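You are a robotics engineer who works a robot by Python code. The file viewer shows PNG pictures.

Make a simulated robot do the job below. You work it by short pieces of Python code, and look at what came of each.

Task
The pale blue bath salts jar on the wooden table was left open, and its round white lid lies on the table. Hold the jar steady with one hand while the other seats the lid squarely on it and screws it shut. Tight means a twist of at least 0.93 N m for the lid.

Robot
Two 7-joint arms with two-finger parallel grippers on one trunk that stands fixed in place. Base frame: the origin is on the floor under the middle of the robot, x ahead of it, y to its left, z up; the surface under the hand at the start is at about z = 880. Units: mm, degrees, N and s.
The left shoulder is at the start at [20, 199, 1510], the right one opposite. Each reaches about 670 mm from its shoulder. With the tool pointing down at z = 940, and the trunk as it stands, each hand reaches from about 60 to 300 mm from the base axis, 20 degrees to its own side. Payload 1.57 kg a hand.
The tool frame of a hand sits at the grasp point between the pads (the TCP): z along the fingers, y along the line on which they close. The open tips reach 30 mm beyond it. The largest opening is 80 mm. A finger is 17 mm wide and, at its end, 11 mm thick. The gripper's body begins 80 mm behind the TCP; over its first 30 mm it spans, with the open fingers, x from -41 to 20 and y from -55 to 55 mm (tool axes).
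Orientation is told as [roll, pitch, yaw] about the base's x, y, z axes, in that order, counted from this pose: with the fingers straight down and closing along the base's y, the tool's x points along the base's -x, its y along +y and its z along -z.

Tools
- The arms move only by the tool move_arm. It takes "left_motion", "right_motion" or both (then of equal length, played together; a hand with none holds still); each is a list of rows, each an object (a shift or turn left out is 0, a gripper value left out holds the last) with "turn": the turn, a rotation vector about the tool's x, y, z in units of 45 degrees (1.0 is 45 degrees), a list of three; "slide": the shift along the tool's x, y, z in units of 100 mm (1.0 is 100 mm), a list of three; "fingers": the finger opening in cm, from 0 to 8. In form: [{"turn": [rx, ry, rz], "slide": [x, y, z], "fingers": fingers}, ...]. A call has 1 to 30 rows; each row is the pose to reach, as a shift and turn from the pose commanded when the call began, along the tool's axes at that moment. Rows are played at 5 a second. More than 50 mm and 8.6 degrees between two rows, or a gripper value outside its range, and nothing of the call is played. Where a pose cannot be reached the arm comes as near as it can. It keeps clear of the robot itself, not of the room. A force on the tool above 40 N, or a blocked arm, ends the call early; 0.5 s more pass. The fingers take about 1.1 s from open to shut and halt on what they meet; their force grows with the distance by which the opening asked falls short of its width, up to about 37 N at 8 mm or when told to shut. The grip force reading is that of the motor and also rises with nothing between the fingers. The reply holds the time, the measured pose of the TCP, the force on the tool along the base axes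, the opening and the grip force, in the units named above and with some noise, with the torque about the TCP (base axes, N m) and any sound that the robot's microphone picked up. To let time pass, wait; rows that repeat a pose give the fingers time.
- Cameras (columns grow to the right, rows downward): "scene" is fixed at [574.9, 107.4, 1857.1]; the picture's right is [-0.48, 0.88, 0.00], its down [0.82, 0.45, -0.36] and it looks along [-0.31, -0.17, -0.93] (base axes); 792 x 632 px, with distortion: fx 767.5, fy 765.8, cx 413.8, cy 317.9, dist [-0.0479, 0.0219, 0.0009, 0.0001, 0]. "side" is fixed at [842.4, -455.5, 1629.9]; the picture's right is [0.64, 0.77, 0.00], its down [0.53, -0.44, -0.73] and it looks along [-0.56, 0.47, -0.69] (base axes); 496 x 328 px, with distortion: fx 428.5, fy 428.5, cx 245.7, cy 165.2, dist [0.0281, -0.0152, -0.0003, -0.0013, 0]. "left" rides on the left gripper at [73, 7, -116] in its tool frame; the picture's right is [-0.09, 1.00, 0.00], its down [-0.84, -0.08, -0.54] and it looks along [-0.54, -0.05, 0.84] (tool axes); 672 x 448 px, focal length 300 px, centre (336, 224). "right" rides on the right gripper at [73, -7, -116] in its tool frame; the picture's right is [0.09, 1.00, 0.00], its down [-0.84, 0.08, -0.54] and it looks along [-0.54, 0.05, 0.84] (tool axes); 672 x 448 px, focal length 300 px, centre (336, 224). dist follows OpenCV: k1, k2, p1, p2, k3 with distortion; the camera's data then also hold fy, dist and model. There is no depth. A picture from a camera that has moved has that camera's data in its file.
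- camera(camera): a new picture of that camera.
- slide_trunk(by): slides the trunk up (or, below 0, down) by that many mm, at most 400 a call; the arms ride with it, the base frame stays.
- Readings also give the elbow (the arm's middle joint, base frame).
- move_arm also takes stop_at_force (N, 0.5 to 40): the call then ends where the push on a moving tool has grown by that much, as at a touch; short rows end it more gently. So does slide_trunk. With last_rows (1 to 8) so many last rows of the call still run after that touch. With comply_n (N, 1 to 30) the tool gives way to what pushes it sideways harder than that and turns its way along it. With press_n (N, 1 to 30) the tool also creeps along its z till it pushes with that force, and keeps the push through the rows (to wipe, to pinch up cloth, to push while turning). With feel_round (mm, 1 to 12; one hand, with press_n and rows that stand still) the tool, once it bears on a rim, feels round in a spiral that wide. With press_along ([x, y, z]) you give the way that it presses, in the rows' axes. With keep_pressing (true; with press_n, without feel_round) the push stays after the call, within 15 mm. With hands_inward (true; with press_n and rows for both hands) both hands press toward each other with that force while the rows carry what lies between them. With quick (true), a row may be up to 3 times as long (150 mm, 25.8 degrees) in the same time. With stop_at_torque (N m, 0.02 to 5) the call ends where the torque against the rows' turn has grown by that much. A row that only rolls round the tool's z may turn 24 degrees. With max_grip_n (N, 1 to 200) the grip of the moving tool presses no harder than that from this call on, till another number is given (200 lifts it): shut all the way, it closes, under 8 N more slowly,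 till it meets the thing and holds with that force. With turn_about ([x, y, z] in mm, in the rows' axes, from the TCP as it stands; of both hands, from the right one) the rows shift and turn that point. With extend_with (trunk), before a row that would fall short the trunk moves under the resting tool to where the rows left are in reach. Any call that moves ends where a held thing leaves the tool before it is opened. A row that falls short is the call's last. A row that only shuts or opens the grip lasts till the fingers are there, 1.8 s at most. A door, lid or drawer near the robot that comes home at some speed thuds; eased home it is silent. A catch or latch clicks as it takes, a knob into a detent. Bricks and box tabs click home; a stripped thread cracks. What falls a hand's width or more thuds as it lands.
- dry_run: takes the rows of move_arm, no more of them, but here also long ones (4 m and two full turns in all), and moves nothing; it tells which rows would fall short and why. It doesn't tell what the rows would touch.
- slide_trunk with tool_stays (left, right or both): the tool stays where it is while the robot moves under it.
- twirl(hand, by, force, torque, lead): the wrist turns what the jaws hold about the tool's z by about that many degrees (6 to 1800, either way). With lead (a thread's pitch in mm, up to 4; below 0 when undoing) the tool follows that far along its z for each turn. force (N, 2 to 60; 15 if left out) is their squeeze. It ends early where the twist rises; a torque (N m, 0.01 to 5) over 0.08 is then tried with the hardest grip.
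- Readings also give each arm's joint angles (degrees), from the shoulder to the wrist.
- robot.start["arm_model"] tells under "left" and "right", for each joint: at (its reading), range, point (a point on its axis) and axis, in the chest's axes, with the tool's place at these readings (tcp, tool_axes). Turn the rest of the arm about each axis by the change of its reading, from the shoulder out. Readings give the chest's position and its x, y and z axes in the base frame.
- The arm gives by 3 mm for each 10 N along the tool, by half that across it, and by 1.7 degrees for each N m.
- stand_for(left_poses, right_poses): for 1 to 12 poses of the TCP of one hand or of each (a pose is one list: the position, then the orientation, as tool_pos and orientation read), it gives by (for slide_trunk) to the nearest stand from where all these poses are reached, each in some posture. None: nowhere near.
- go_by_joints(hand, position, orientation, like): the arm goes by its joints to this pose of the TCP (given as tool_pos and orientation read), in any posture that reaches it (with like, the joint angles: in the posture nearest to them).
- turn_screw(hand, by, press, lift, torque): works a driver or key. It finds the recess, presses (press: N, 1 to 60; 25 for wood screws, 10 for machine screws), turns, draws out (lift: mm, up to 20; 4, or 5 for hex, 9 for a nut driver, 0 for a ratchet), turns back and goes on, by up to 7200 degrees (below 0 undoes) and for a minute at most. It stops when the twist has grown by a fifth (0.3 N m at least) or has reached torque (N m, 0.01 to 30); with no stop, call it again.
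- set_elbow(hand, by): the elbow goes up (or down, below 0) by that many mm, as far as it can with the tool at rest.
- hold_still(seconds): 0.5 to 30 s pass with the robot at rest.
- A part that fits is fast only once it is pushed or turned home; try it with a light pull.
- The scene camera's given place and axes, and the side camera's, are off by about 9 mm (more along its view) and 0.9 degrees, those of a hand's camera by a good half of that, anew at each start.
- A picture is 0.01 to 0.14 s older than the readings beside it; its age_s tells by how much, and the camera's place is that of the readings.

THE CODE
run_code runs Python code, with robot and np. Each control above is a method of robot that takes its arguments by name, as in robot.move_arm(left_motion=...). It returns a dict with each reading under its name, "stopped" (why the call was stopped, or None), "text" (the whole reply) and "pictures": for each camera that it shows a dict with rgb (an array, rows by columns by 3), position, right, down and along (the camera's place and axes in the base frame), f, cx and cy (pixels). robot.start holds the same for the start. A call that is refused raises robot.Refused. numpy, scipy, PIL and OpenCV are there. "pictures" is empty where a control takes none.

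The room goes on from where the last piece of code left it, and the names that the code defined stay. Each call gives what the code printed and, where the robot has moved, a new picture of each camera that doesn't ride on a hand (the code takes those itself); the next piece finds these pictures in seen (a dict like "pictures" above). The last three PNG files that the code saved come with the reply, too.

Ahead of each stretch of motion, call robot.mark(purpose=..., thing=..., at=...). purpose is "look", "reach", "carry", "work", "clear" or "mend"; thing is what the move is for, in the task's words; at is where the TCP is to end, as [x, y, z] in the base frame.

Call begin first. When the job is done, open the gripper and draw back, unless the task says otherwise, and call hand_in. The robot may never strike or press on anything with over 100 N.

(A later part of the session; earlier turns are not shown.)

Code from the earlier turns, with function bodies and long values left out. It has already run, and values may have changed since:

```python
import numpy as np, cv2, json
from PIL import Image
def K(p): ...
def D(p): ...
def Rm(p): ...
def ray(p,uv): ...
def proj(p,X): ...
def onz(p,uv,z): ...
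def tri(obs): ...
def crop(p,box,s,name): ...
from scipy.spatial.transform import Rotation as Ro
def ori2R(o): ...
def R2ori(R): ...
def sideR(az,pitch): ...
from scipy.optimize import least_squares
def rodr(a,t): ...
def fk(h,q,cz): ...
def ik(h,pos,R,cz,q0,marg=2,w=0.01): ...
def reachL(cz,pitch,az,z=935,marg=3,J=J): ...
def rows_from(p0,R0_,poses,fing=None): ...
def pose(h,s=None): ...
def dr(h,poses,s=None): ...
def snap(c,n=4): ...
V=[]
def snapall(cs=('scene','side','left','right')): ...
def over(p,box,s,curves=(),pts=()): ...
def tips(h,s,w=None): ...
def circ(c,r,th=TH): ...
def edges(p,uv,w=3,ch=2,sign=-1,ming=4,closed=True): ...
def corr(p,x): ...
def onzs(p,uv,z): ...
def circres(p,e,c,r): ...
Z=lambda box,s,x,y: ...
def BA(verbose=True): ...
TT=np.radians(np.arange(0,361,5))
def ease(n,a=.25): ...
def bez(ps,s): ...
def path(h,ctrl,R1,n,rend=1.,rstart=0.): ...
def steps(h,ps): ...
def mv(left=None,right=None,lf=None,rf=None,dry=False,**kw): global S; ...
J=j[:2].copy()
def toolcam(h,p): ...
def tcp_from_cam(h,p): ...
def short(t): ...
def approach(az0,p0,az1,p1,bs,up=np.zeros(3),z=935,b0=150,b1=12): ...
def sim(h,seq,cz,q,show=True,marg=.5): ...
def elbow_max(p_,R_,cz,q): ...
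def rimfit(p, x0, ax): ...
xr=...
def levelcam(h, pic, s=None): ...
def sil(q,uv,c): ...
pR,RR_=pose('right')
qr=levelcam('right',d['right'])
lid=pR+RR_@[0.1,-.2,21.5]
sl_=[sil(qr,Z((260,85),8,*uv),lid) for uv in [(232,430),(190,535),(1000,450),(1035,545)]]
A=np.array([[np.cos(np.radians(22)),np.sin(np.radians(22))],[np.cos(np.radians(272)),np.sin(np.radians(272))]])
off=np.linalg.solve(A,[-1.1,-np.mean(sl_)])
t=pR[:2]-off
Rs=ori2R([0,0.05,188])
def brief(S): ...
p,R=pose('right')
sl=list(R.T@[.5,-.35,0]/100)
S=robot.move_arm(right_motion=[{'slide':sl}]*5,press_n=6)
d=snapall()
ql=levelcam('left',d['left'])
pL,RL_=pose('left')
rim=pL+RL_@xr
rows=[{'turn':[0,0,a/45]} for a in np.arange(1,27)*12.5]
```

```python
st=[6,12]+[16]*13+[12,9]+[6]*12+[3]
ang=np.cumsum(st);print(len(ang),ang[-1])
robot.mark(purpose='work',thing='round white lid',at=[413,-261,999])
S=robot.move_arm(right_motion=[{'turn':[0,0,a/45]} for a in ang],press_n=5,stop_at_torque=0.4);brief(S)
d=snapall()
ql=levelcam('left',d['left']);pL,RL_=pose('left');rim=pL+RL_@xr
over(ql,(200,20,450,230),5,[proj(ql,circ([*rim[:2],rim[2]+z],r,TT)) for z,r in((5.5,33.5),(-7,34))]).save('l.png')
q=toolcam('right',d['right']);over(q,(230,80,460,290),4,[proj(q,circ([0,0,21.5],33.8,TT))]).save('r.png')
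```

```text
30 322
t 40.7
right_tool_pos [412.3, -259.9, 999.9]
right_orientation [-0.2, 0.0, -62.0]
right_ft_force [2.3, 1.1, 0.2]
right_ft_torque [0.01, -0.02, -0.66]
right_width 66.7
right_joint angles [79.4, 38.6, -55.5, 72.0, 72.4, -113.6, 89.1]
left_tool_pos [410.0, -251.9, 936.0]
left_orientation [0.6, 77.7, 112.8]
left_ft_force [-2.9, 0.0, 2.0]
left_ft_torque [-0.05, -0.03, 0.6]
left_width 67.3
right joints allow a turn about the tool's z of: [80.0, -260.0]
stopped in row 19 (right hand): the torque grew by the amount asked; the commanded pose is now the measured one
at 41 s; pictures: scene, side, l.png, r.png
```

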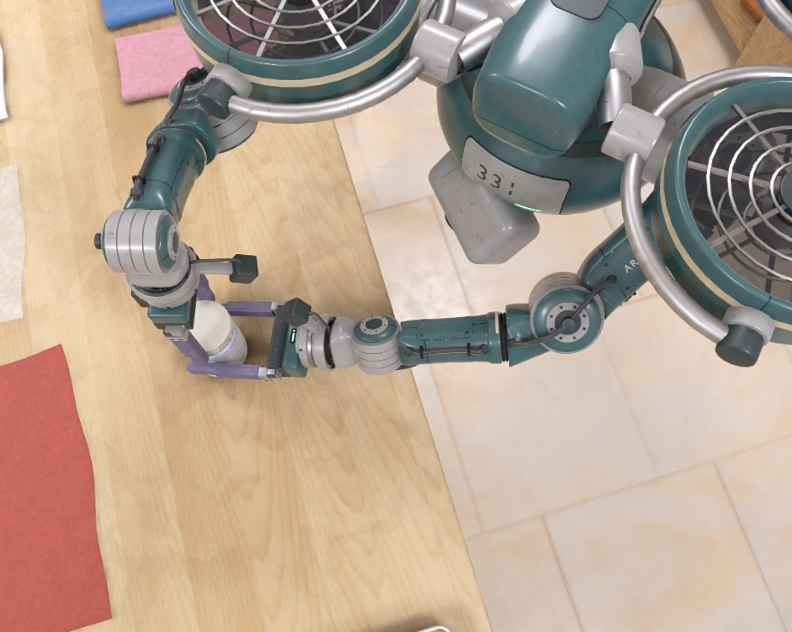

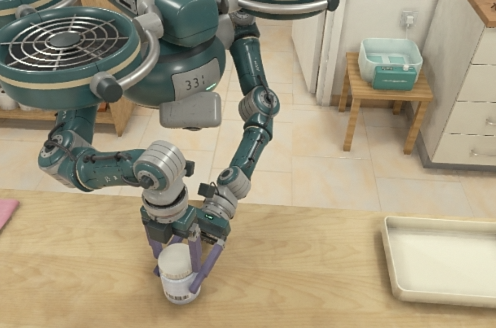

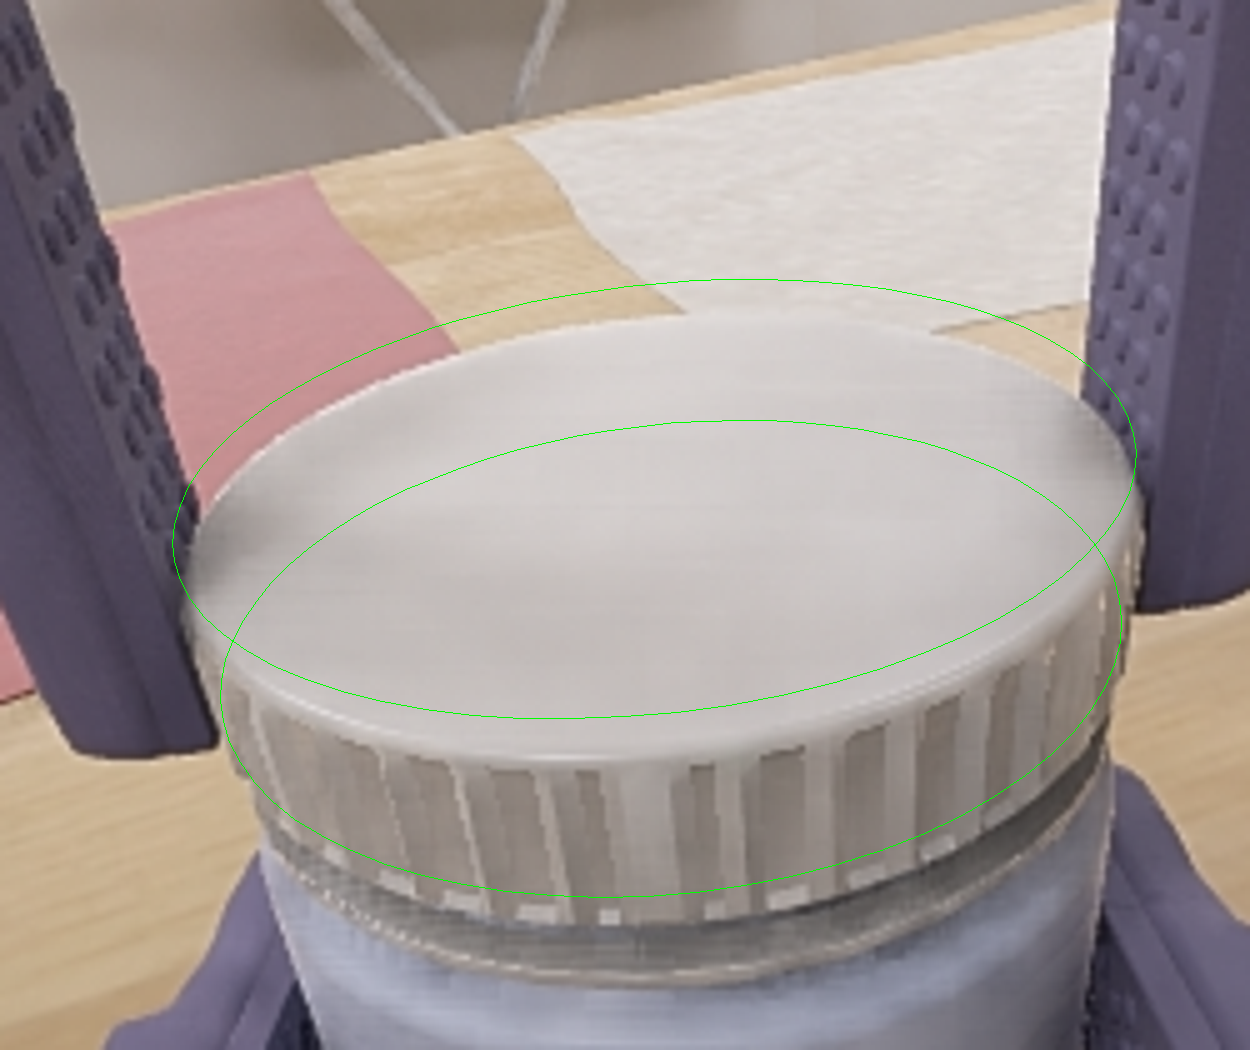

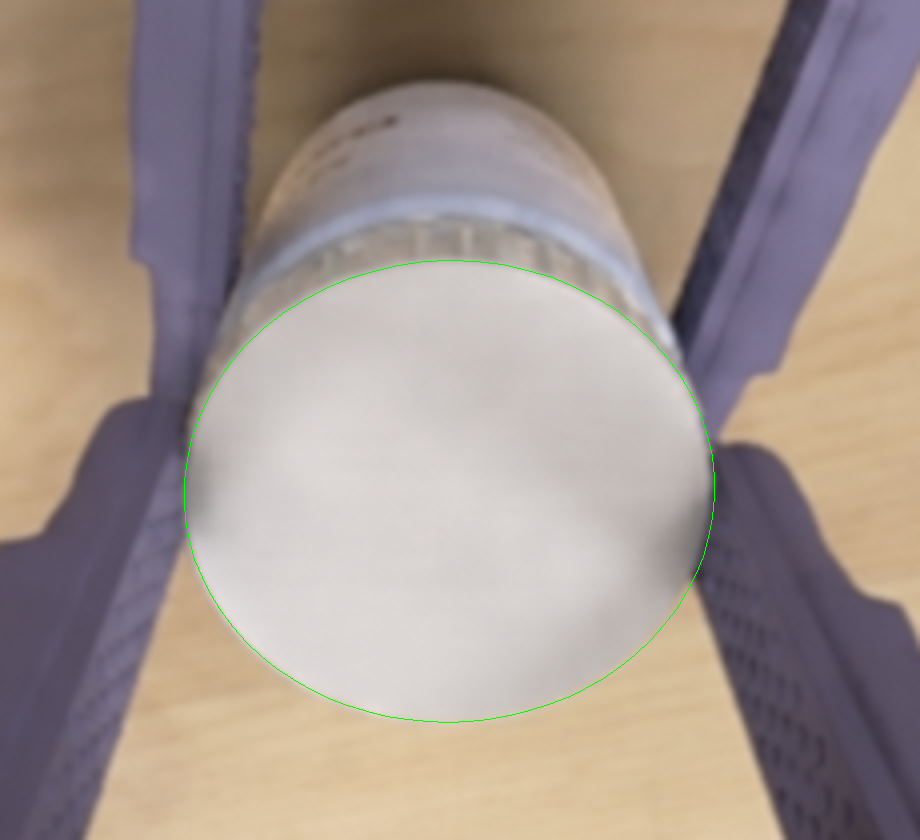

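```python
robot.mark(purpose='work',thing='round white lid',at=[412.5,-260,999.5])
S=robot.move_arm(right_motion=[{'turn':[0,0,a/45]} for a in [1,2,3,4,4.8,5.5]],press_n=4,stop_at_torque=2.0);brief(S)
d=snapall()
W=Image.new('RGB',(1500,1100))
for i,k in enumerate([-3,-2,-1]):
    W.paste(over(V[k]['side'],(155,255,205,310),10),(i*500,0));W.paste(over(V[k]['left'],(210,100,460,375),2),(i*500,550))
W.save('a.png')
```

```text
t 42.3
right_tool_pos [411.2, -257.7, 1000.7]
right_orientation [-0.3, 0.2, -64.5]
right_ft_force [-3.8, 1.9, 5.5]
right_ft_torque [0.1, 0.09, 0.71]
right_width 66.7
right_joint angles [79.0, 38.8, -54.9, 72.9, 72.6, -114.1, 92.3]
left_tool_pos [408.8, -251.2, 936.4]
left_orientation [0.7, 77.6, 110.8]
left_ft_force [3.7, -3.3, 0.1]
left_ft_torque [-0.07, 0.14, -0.66]
left_width 67.2
right joints allow a turn about the tool's z of: [80.0, -260.0]
at 42 s; pictures: scene, side, a.png
```

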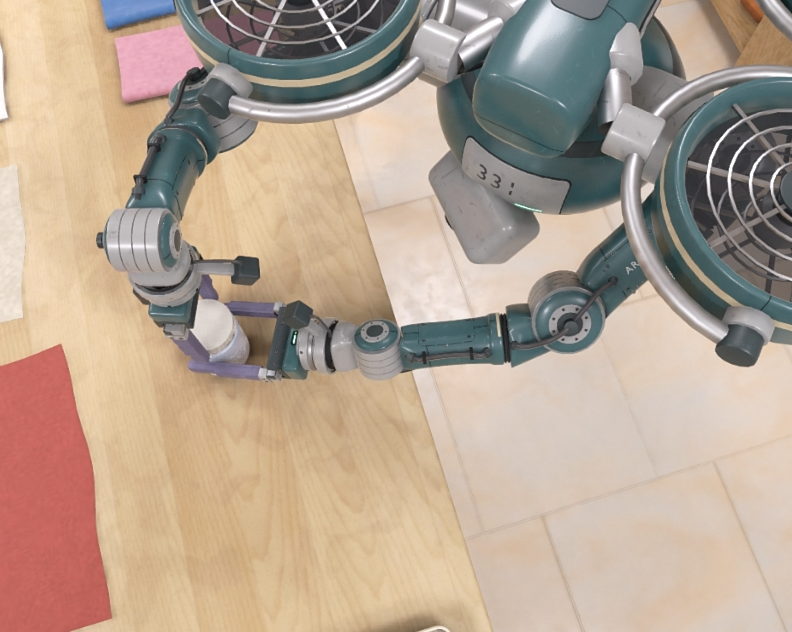

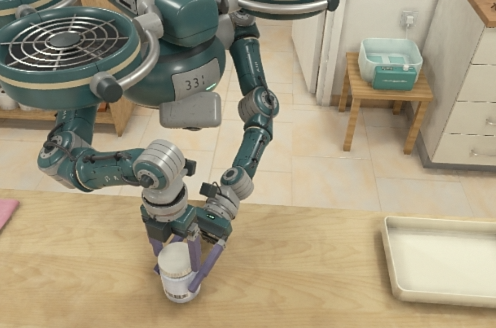

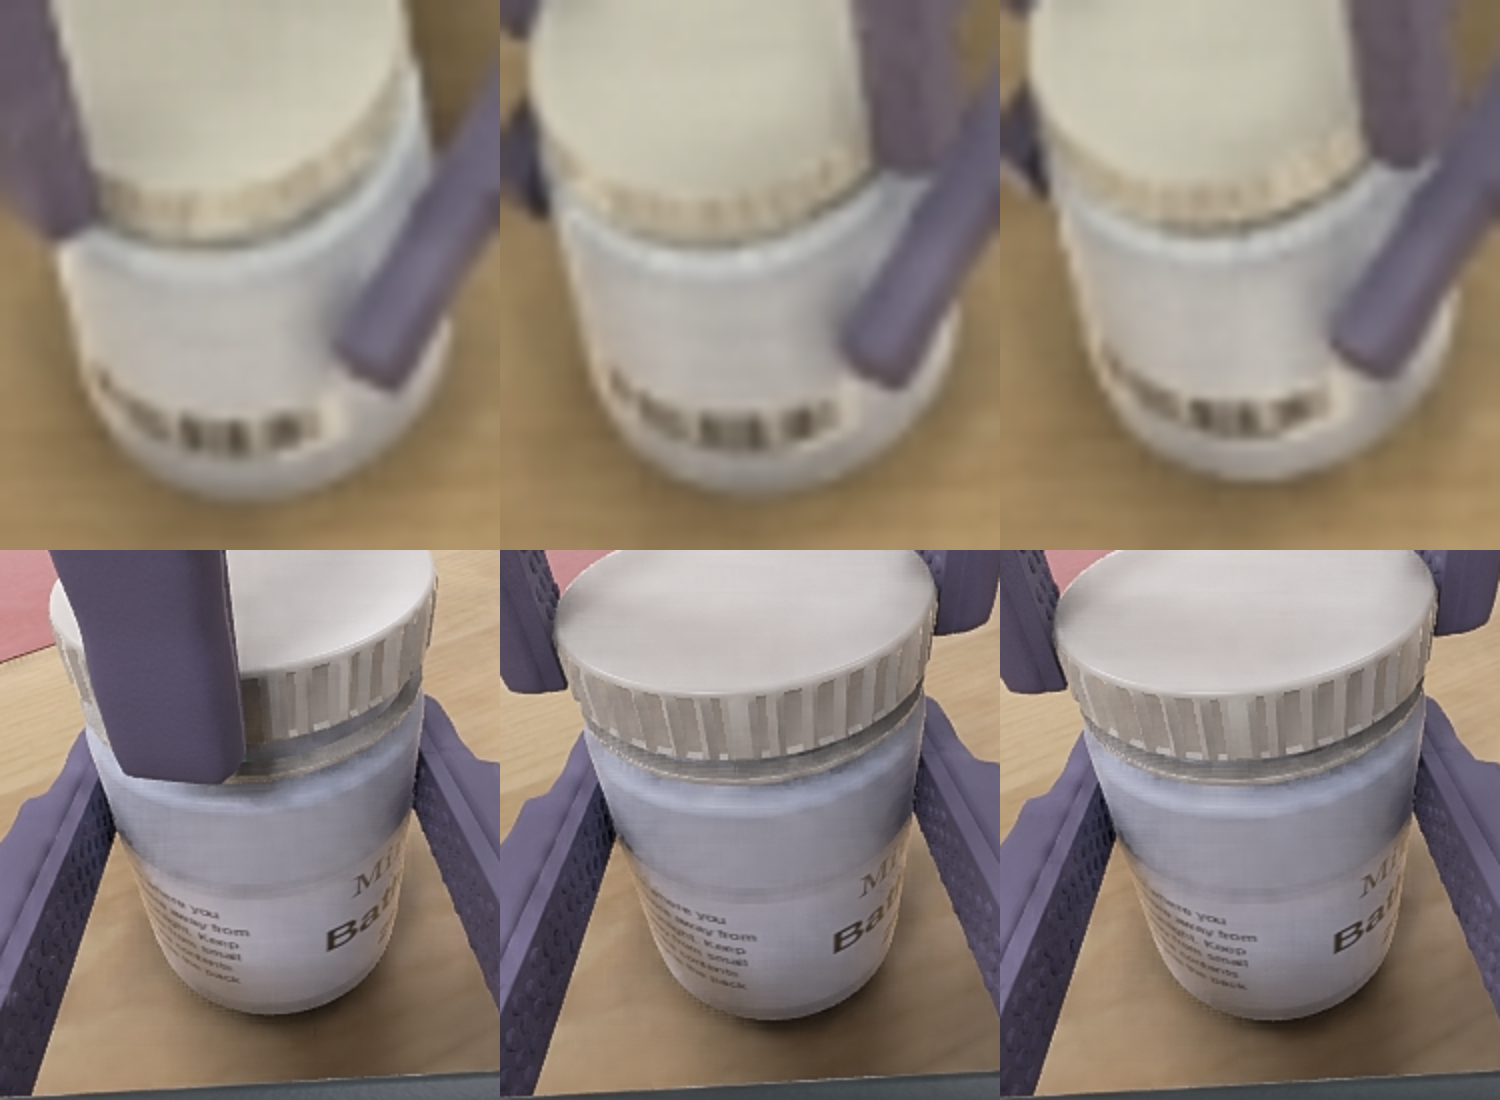

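```python
S=robot.move_arm(right_motion=[{'turn':[0,0,a/45]} for a in [.7,1.4,2.1,2.8]],press_n=4,stop_at_torque=0.75);brief(S)
d=snapall()
W=Image.new('RGB',(1500,1100))
for i,k in enumerate([-3,-2,-1]):
    W.paste(over(V[k]['side'],(155,255,205,310),10),(i*500,0));W.paste(over(V[k]['left'],(210,100,460,375),2),(i*500,550))
W.save('a.png')
```

```text
t 43.5
right_tool_pos [411.2, -257.2, 1000.8]
right_orientation [-0.6, 0.5, -66.6]
right_ft_force [-6.4, 3.3, 6.2]
right_ft_torque [0.15, 0.15, 1.06]
right_width 66.7
right_joint angles [79.0, 38.4, -54.7, 72.4, 72.4, -114.3, 94.3]
left_tool_pos [408.9, -249.6, 935.9]
left_orientation [1.9, 77.4, 111.2]
left_ft_force [6.8, -3.2, -1.3]
left_ft_torque [-0.04, 0.26, -1.03]
left_width 67.2
right joints allow a turn about the tool's z of: [70.0, -270.0]
at 44 s; pictures: scene, side, a.png
```

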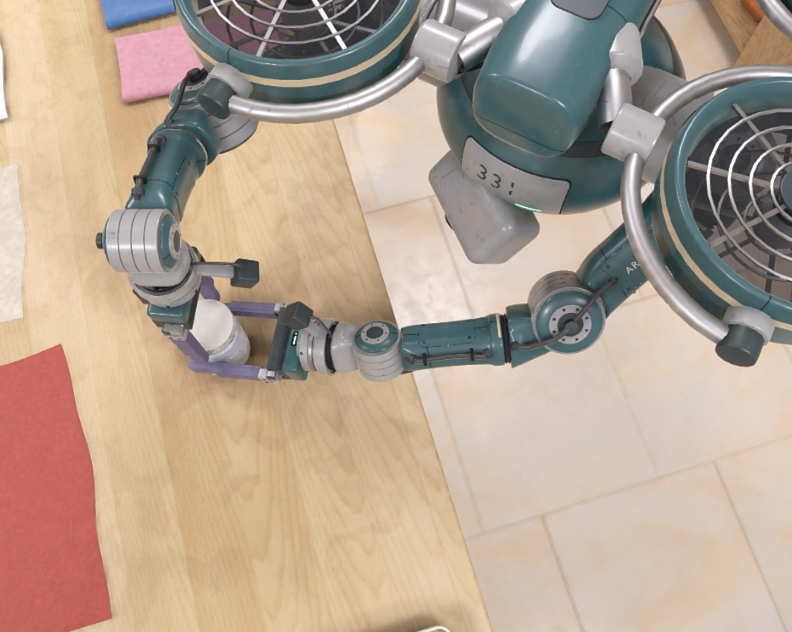

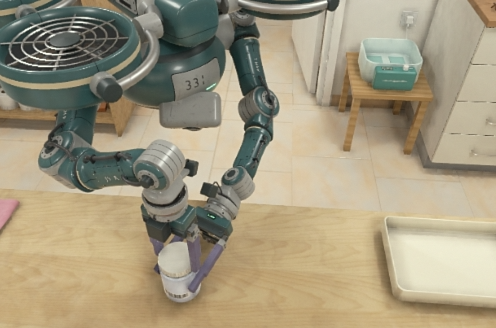

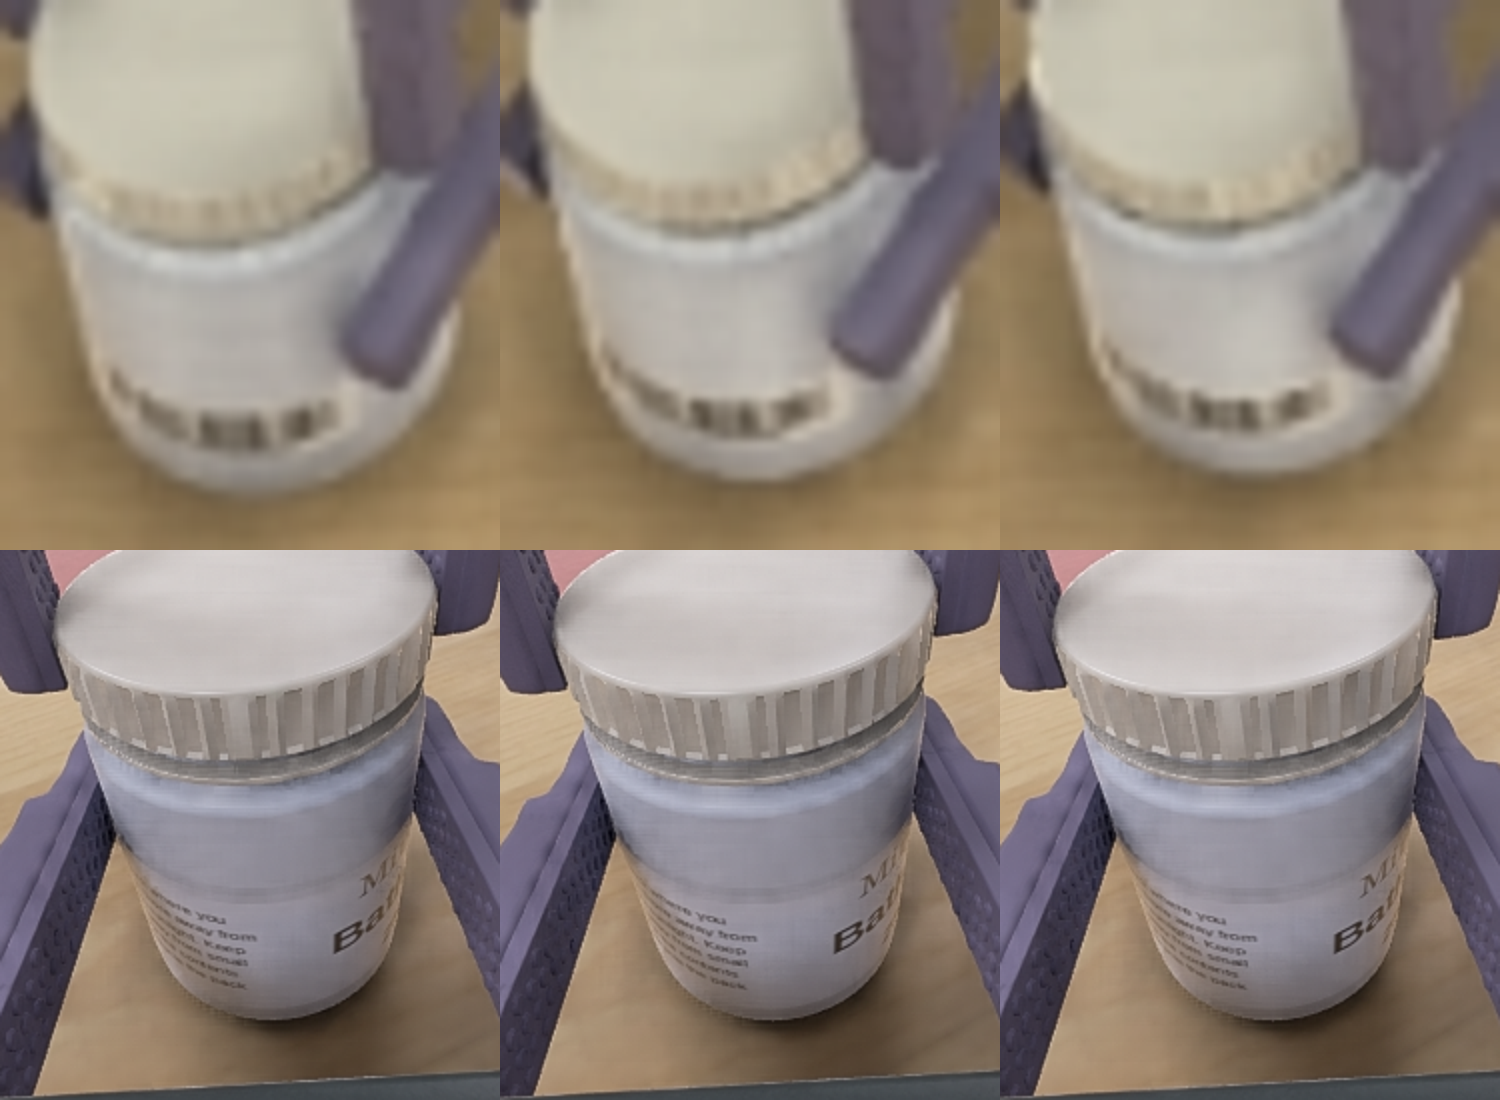

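```python
S=robot.move_arm(right_motion=[{'turn':[0,0,a/45]} for a in [.5,1.0,1.4]],press_n=4,stop_at_torque=0.45);brief(S)
d=snapall()
W=Image.new('RGB',(1500,825))
for i,k in enumerate([-2,-1]): W.paste(over(V[k]['left'],(210,70,460,345),3),(i*750,0))
W.save('a.png')
p,R=pose('right')
for e in [(340,-360,1025),(370,-370,1030),(400,-350,1030)]:
    print(e,short(dr('right',[(p+[0,0,k],R) for k in(8,16,22)]+[(np.array([400,-290,1026]),R),(np.array(e),R)])['text']))
print(short(dr('right',[(p+[0,0,k],R) for k in(10,20,30,40,50,60)])['text']))
```

```text
t 44.4
right_tool_pos [410.9, -257.3, 1000.8]
right_orientation [-0.5, 0.6, -67.7]
right_ft_force [-6.3, 3.7, 6.0]
right_ft_torque [0.15, 0.14, 1.13]
right_width 66.7
right_joint angles [78.9, 38.5, -54.5, 72.5, 72.4, -114.4, 95.4]
left_tool_pos [408.6, -249.6, 935.9]
left_orientation [1.6, 77.4, 110.9]
left_ft_force [6.0, -3.2, -0.7]
left_ft_torque [0.11, 0.28, -1.12]
left_width 67.2
right joints allow a turn about the tool's z of: [70.0, -270.0]
(340, -360, 1025) every row is in reach
(370, -370, 1030) every row is in reach
(400, -350, 1030) every row is in reach
row 6 (row 6: the arm would meet the robot's body; short by 11.0 mm and 0.0 degrees [the last pose]
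at 44 s; pictures: scene, side, a.png
```

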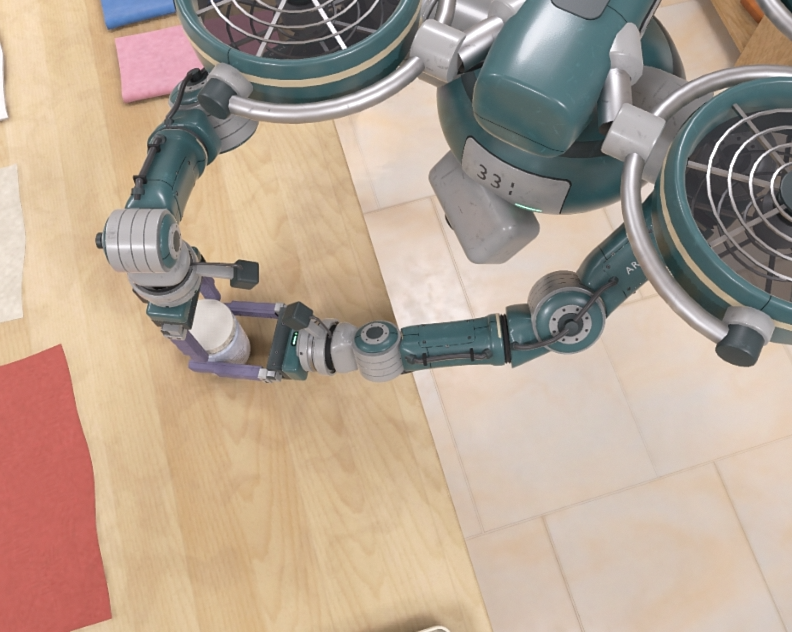

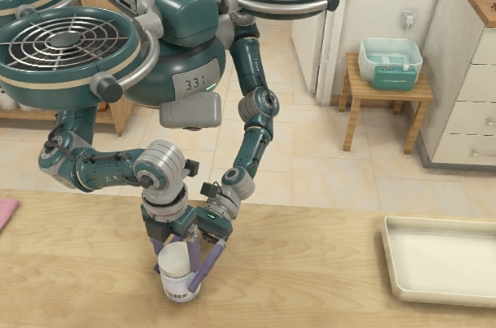

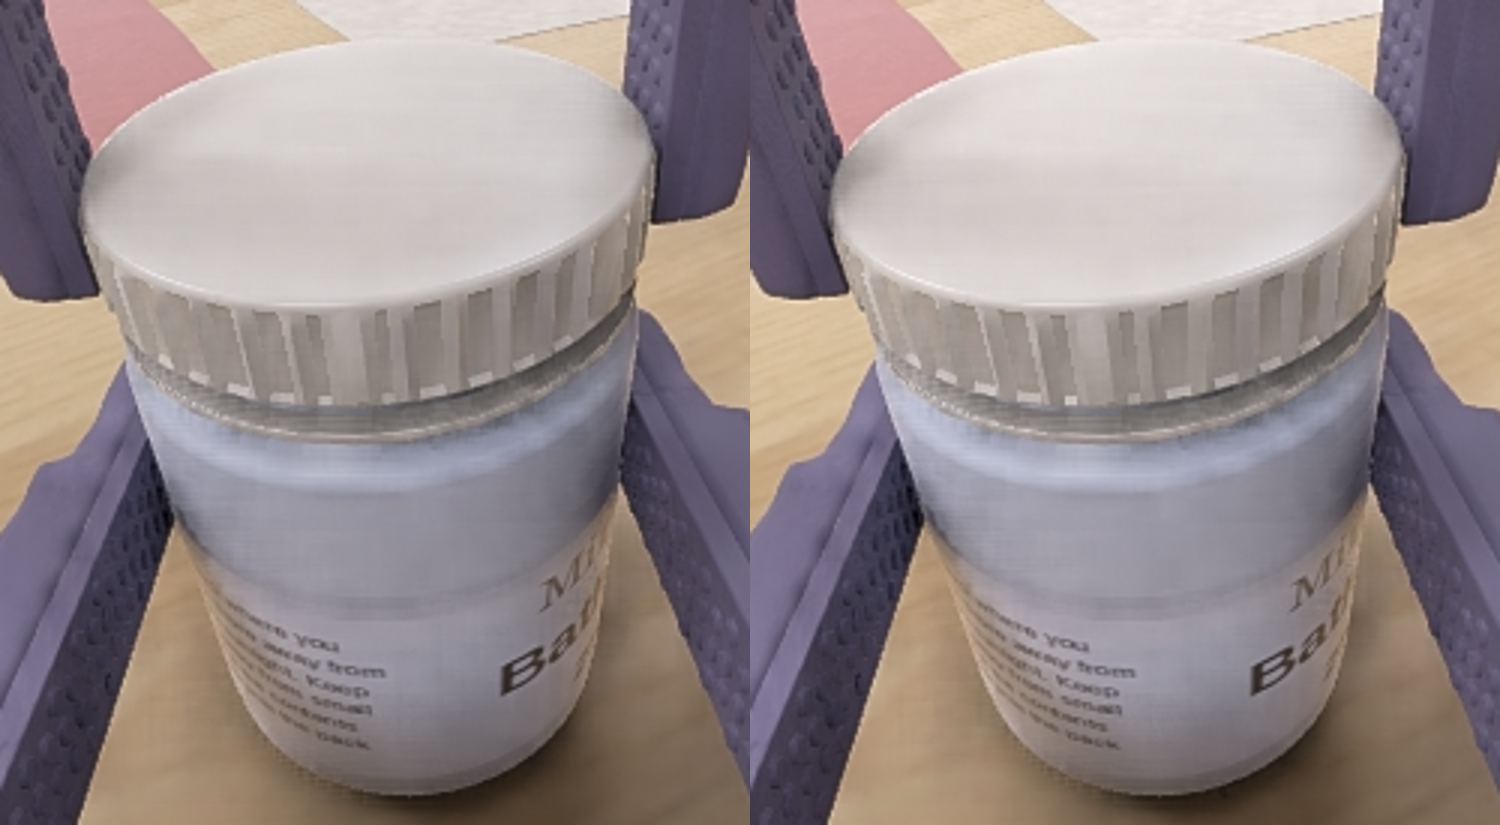

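```python
p,R=pose('right');pl,Rl=pose('left')
rr=[[0,0,0]]*3+[[0,0,4],[0,0,13],[0,0,22]]+[list(bez([[0,0,22],[-5,-15,31],[-45,-110,29]],s)) for s in(.17,.33,.49,.64,.78,.89,.96,1)]
lb=[0]*7+[5,18,38,62,84,98,103]
right=[{'slide':list(R.T@np.array(v,float)/100),'fingers':8} for v in rr]
left=[{'slide':[0,0,-b/100],**({'fingers':8} if i>=3 else {})} for i,b in enumerate(lb)]
t=robot.dry_run(left_motion=left,right_motion=right)['text'];print(t)
if t=='every row is in reach':
    robot.mark(purpose='clear',thing='pale blue bath salts jar',at=list(p+rr[-1]))
    S=robot.move_arm(left_motion=left,right_motion=right);brief(S)
    d=snapall()
    ql=levelcam('left',d['left'])
    over(ql,(220,30,450,240),5).save('l.png')
    W=Image.new('RGB',(1400,800));W.paste(over(d['scene'],(165,285,265,385),8),(0,0));W.paste(over(d['side'],(150,235,210,315),10),(800,0));W.save('a.png')
```

```text
every row is in reach
t 48.0
right_tool_pos [363.6, -366.0, 1027.9]
right_orientation [-0.1, -0.3, -70.3]
right_ft_force [0.4, -0.5, -0.3]
right_ft_torque [-0.01, -0.01, 0.01]
right_width 79.9
right_joint angles [95.1, 62.2, -76.2, 78.1, 88.3, -108.5, 86.2]
left_tool_pos [374.4, -156.2, 956.5]
left_orientation [-1.5, 77.8, 109.8]
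left_ft_force [0.3, 0.8, -0.1]
left_ft_torque [-0.03, 0.01, 0.03]
left_width 80.1
left joints allow a turn about the tool's z of: [80.0, -80.0]
right joints allow a turn about the tool's z of: [80.0, -150.0]
at 48 s; pictures: scene, side, l.png, a.png
```

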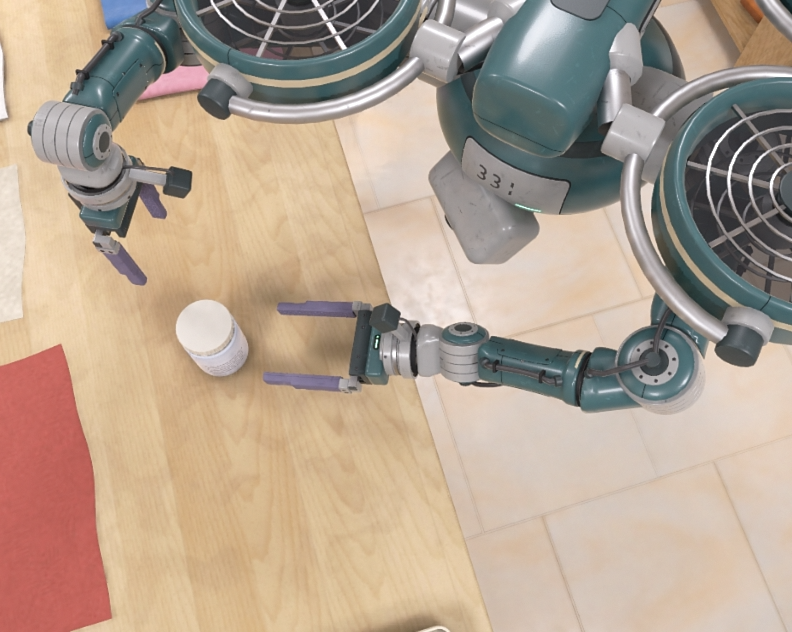

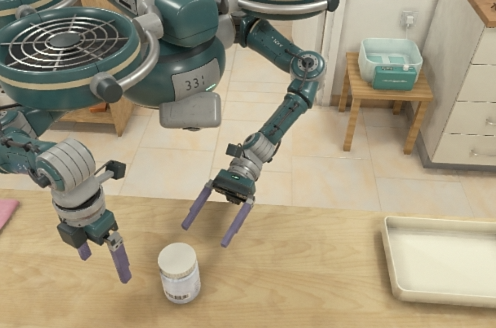

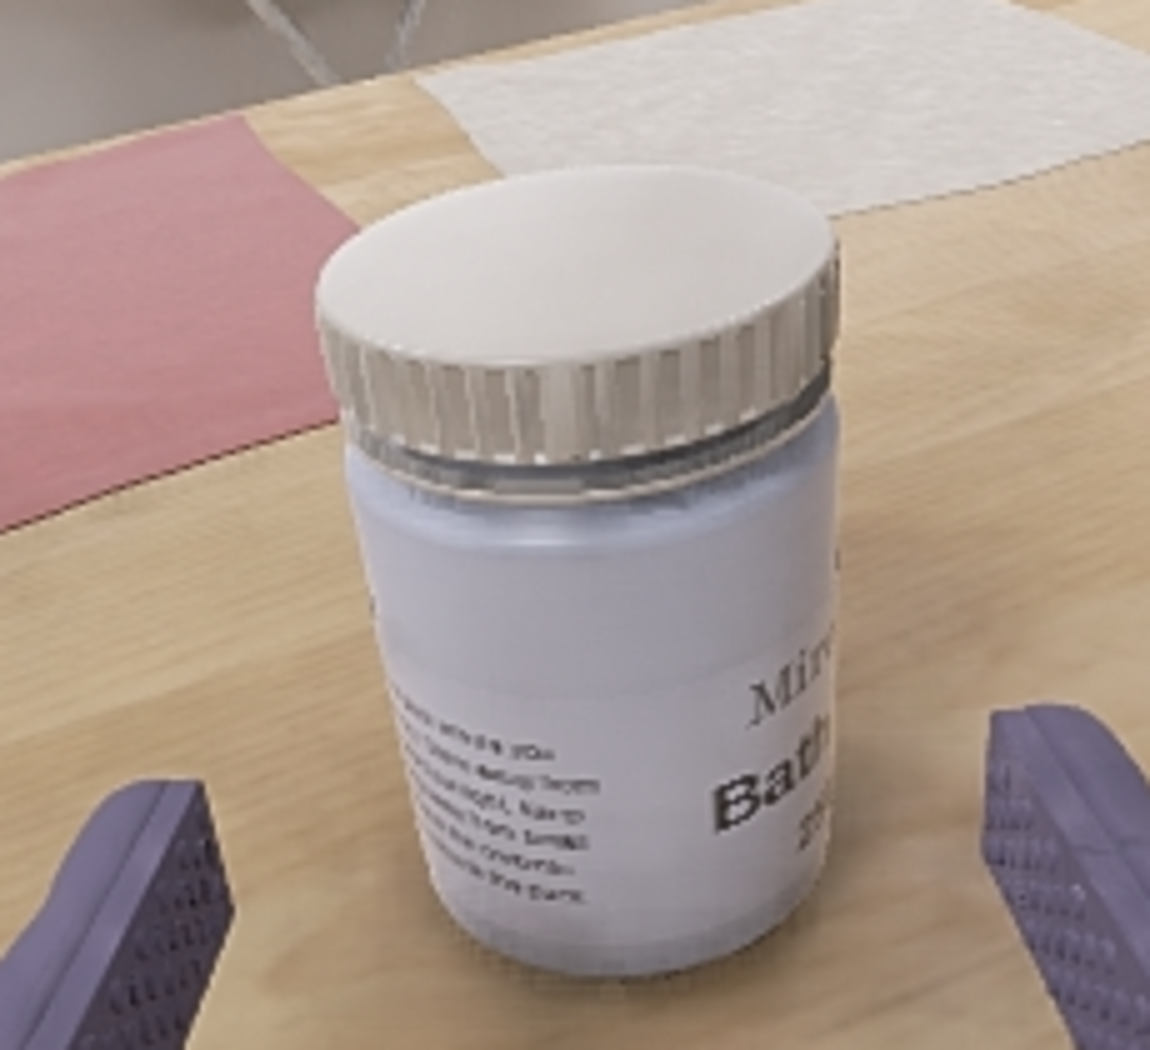

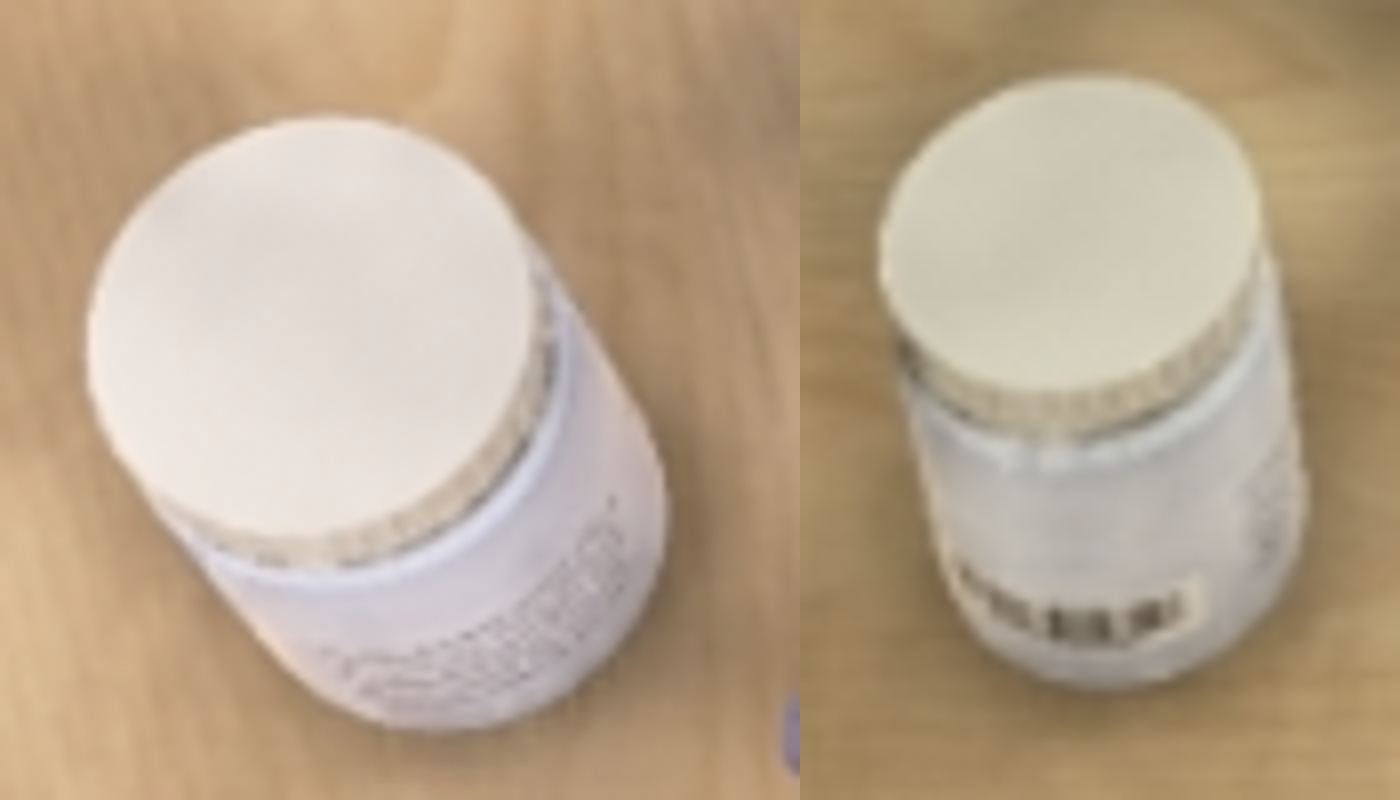

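```python
c=np.array([411.5,-259,979.])
for w in(5,2.5):
    e=edges(ql,proj(ql,circ(c,33.6)),w=w,ch=2,ming=4)
    c=least_squares(lambda x:circres(ql,e,x,33.6),c,loss='soft_l1',f_scale=.4).x
print('lid top',c,'moved',np.linalg.norm(c[:2]-J))
def ft(x):
    B=Ro.from_rotvec(np.radians([x[3],x[4],0])).as_matrix();q=dict(ql);q['position']=B@(ql['position']-c)+c;q['right'],q['down'],q['along']=Rm(ql)@B.T
    return circres(q,e,x[:3],33.6)
print('with tilt',least_squares(ft,np.r_[c,0,0],loss='soft_l1',f_scale=.4).x)
over(ql,(260,45,410,165),8,[proj(ql,circ(c-[0,0,k],r,TT)) for k,r in((0,33.6),(12,34),(17,34))]).save('l.png')
for h in('left','right'): print(h,'nearest tip to jar axis',min(np.linalg.norm(t[:,:2]-c[:2],axis=1).min() for t in tips(h,S)).round())
```

```text
lid top [ 412.5 -257.9  977.9] moved 41.64907449613306
with tilt [ 412.9 -259.1  977.4    0.5    0. ]
left nearest tip to jar axis 87.0
right nearest tip to jar axis 83.0
at 48 s; pictures: l.png
```

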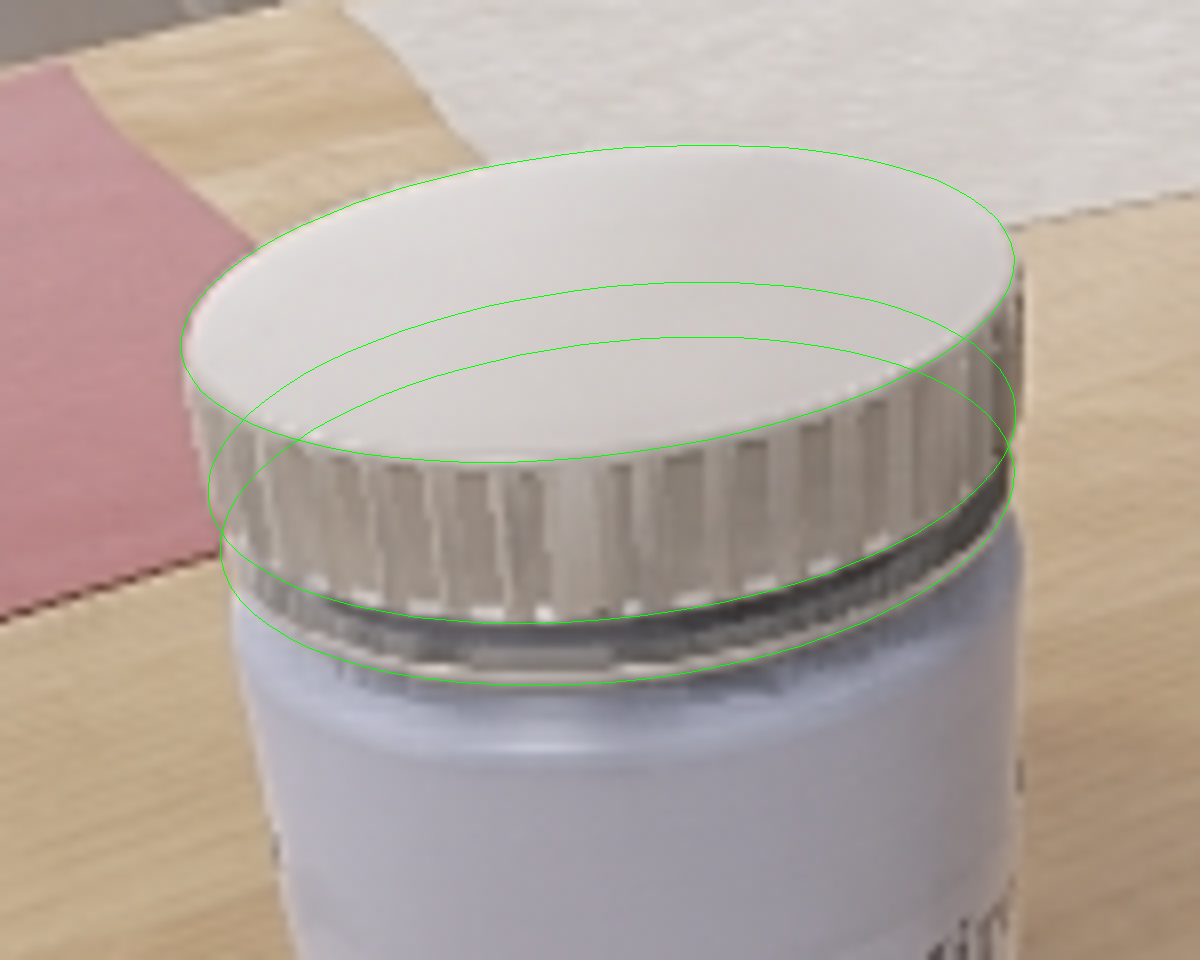

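Request:
hand_in()

```text
Handed in.
```

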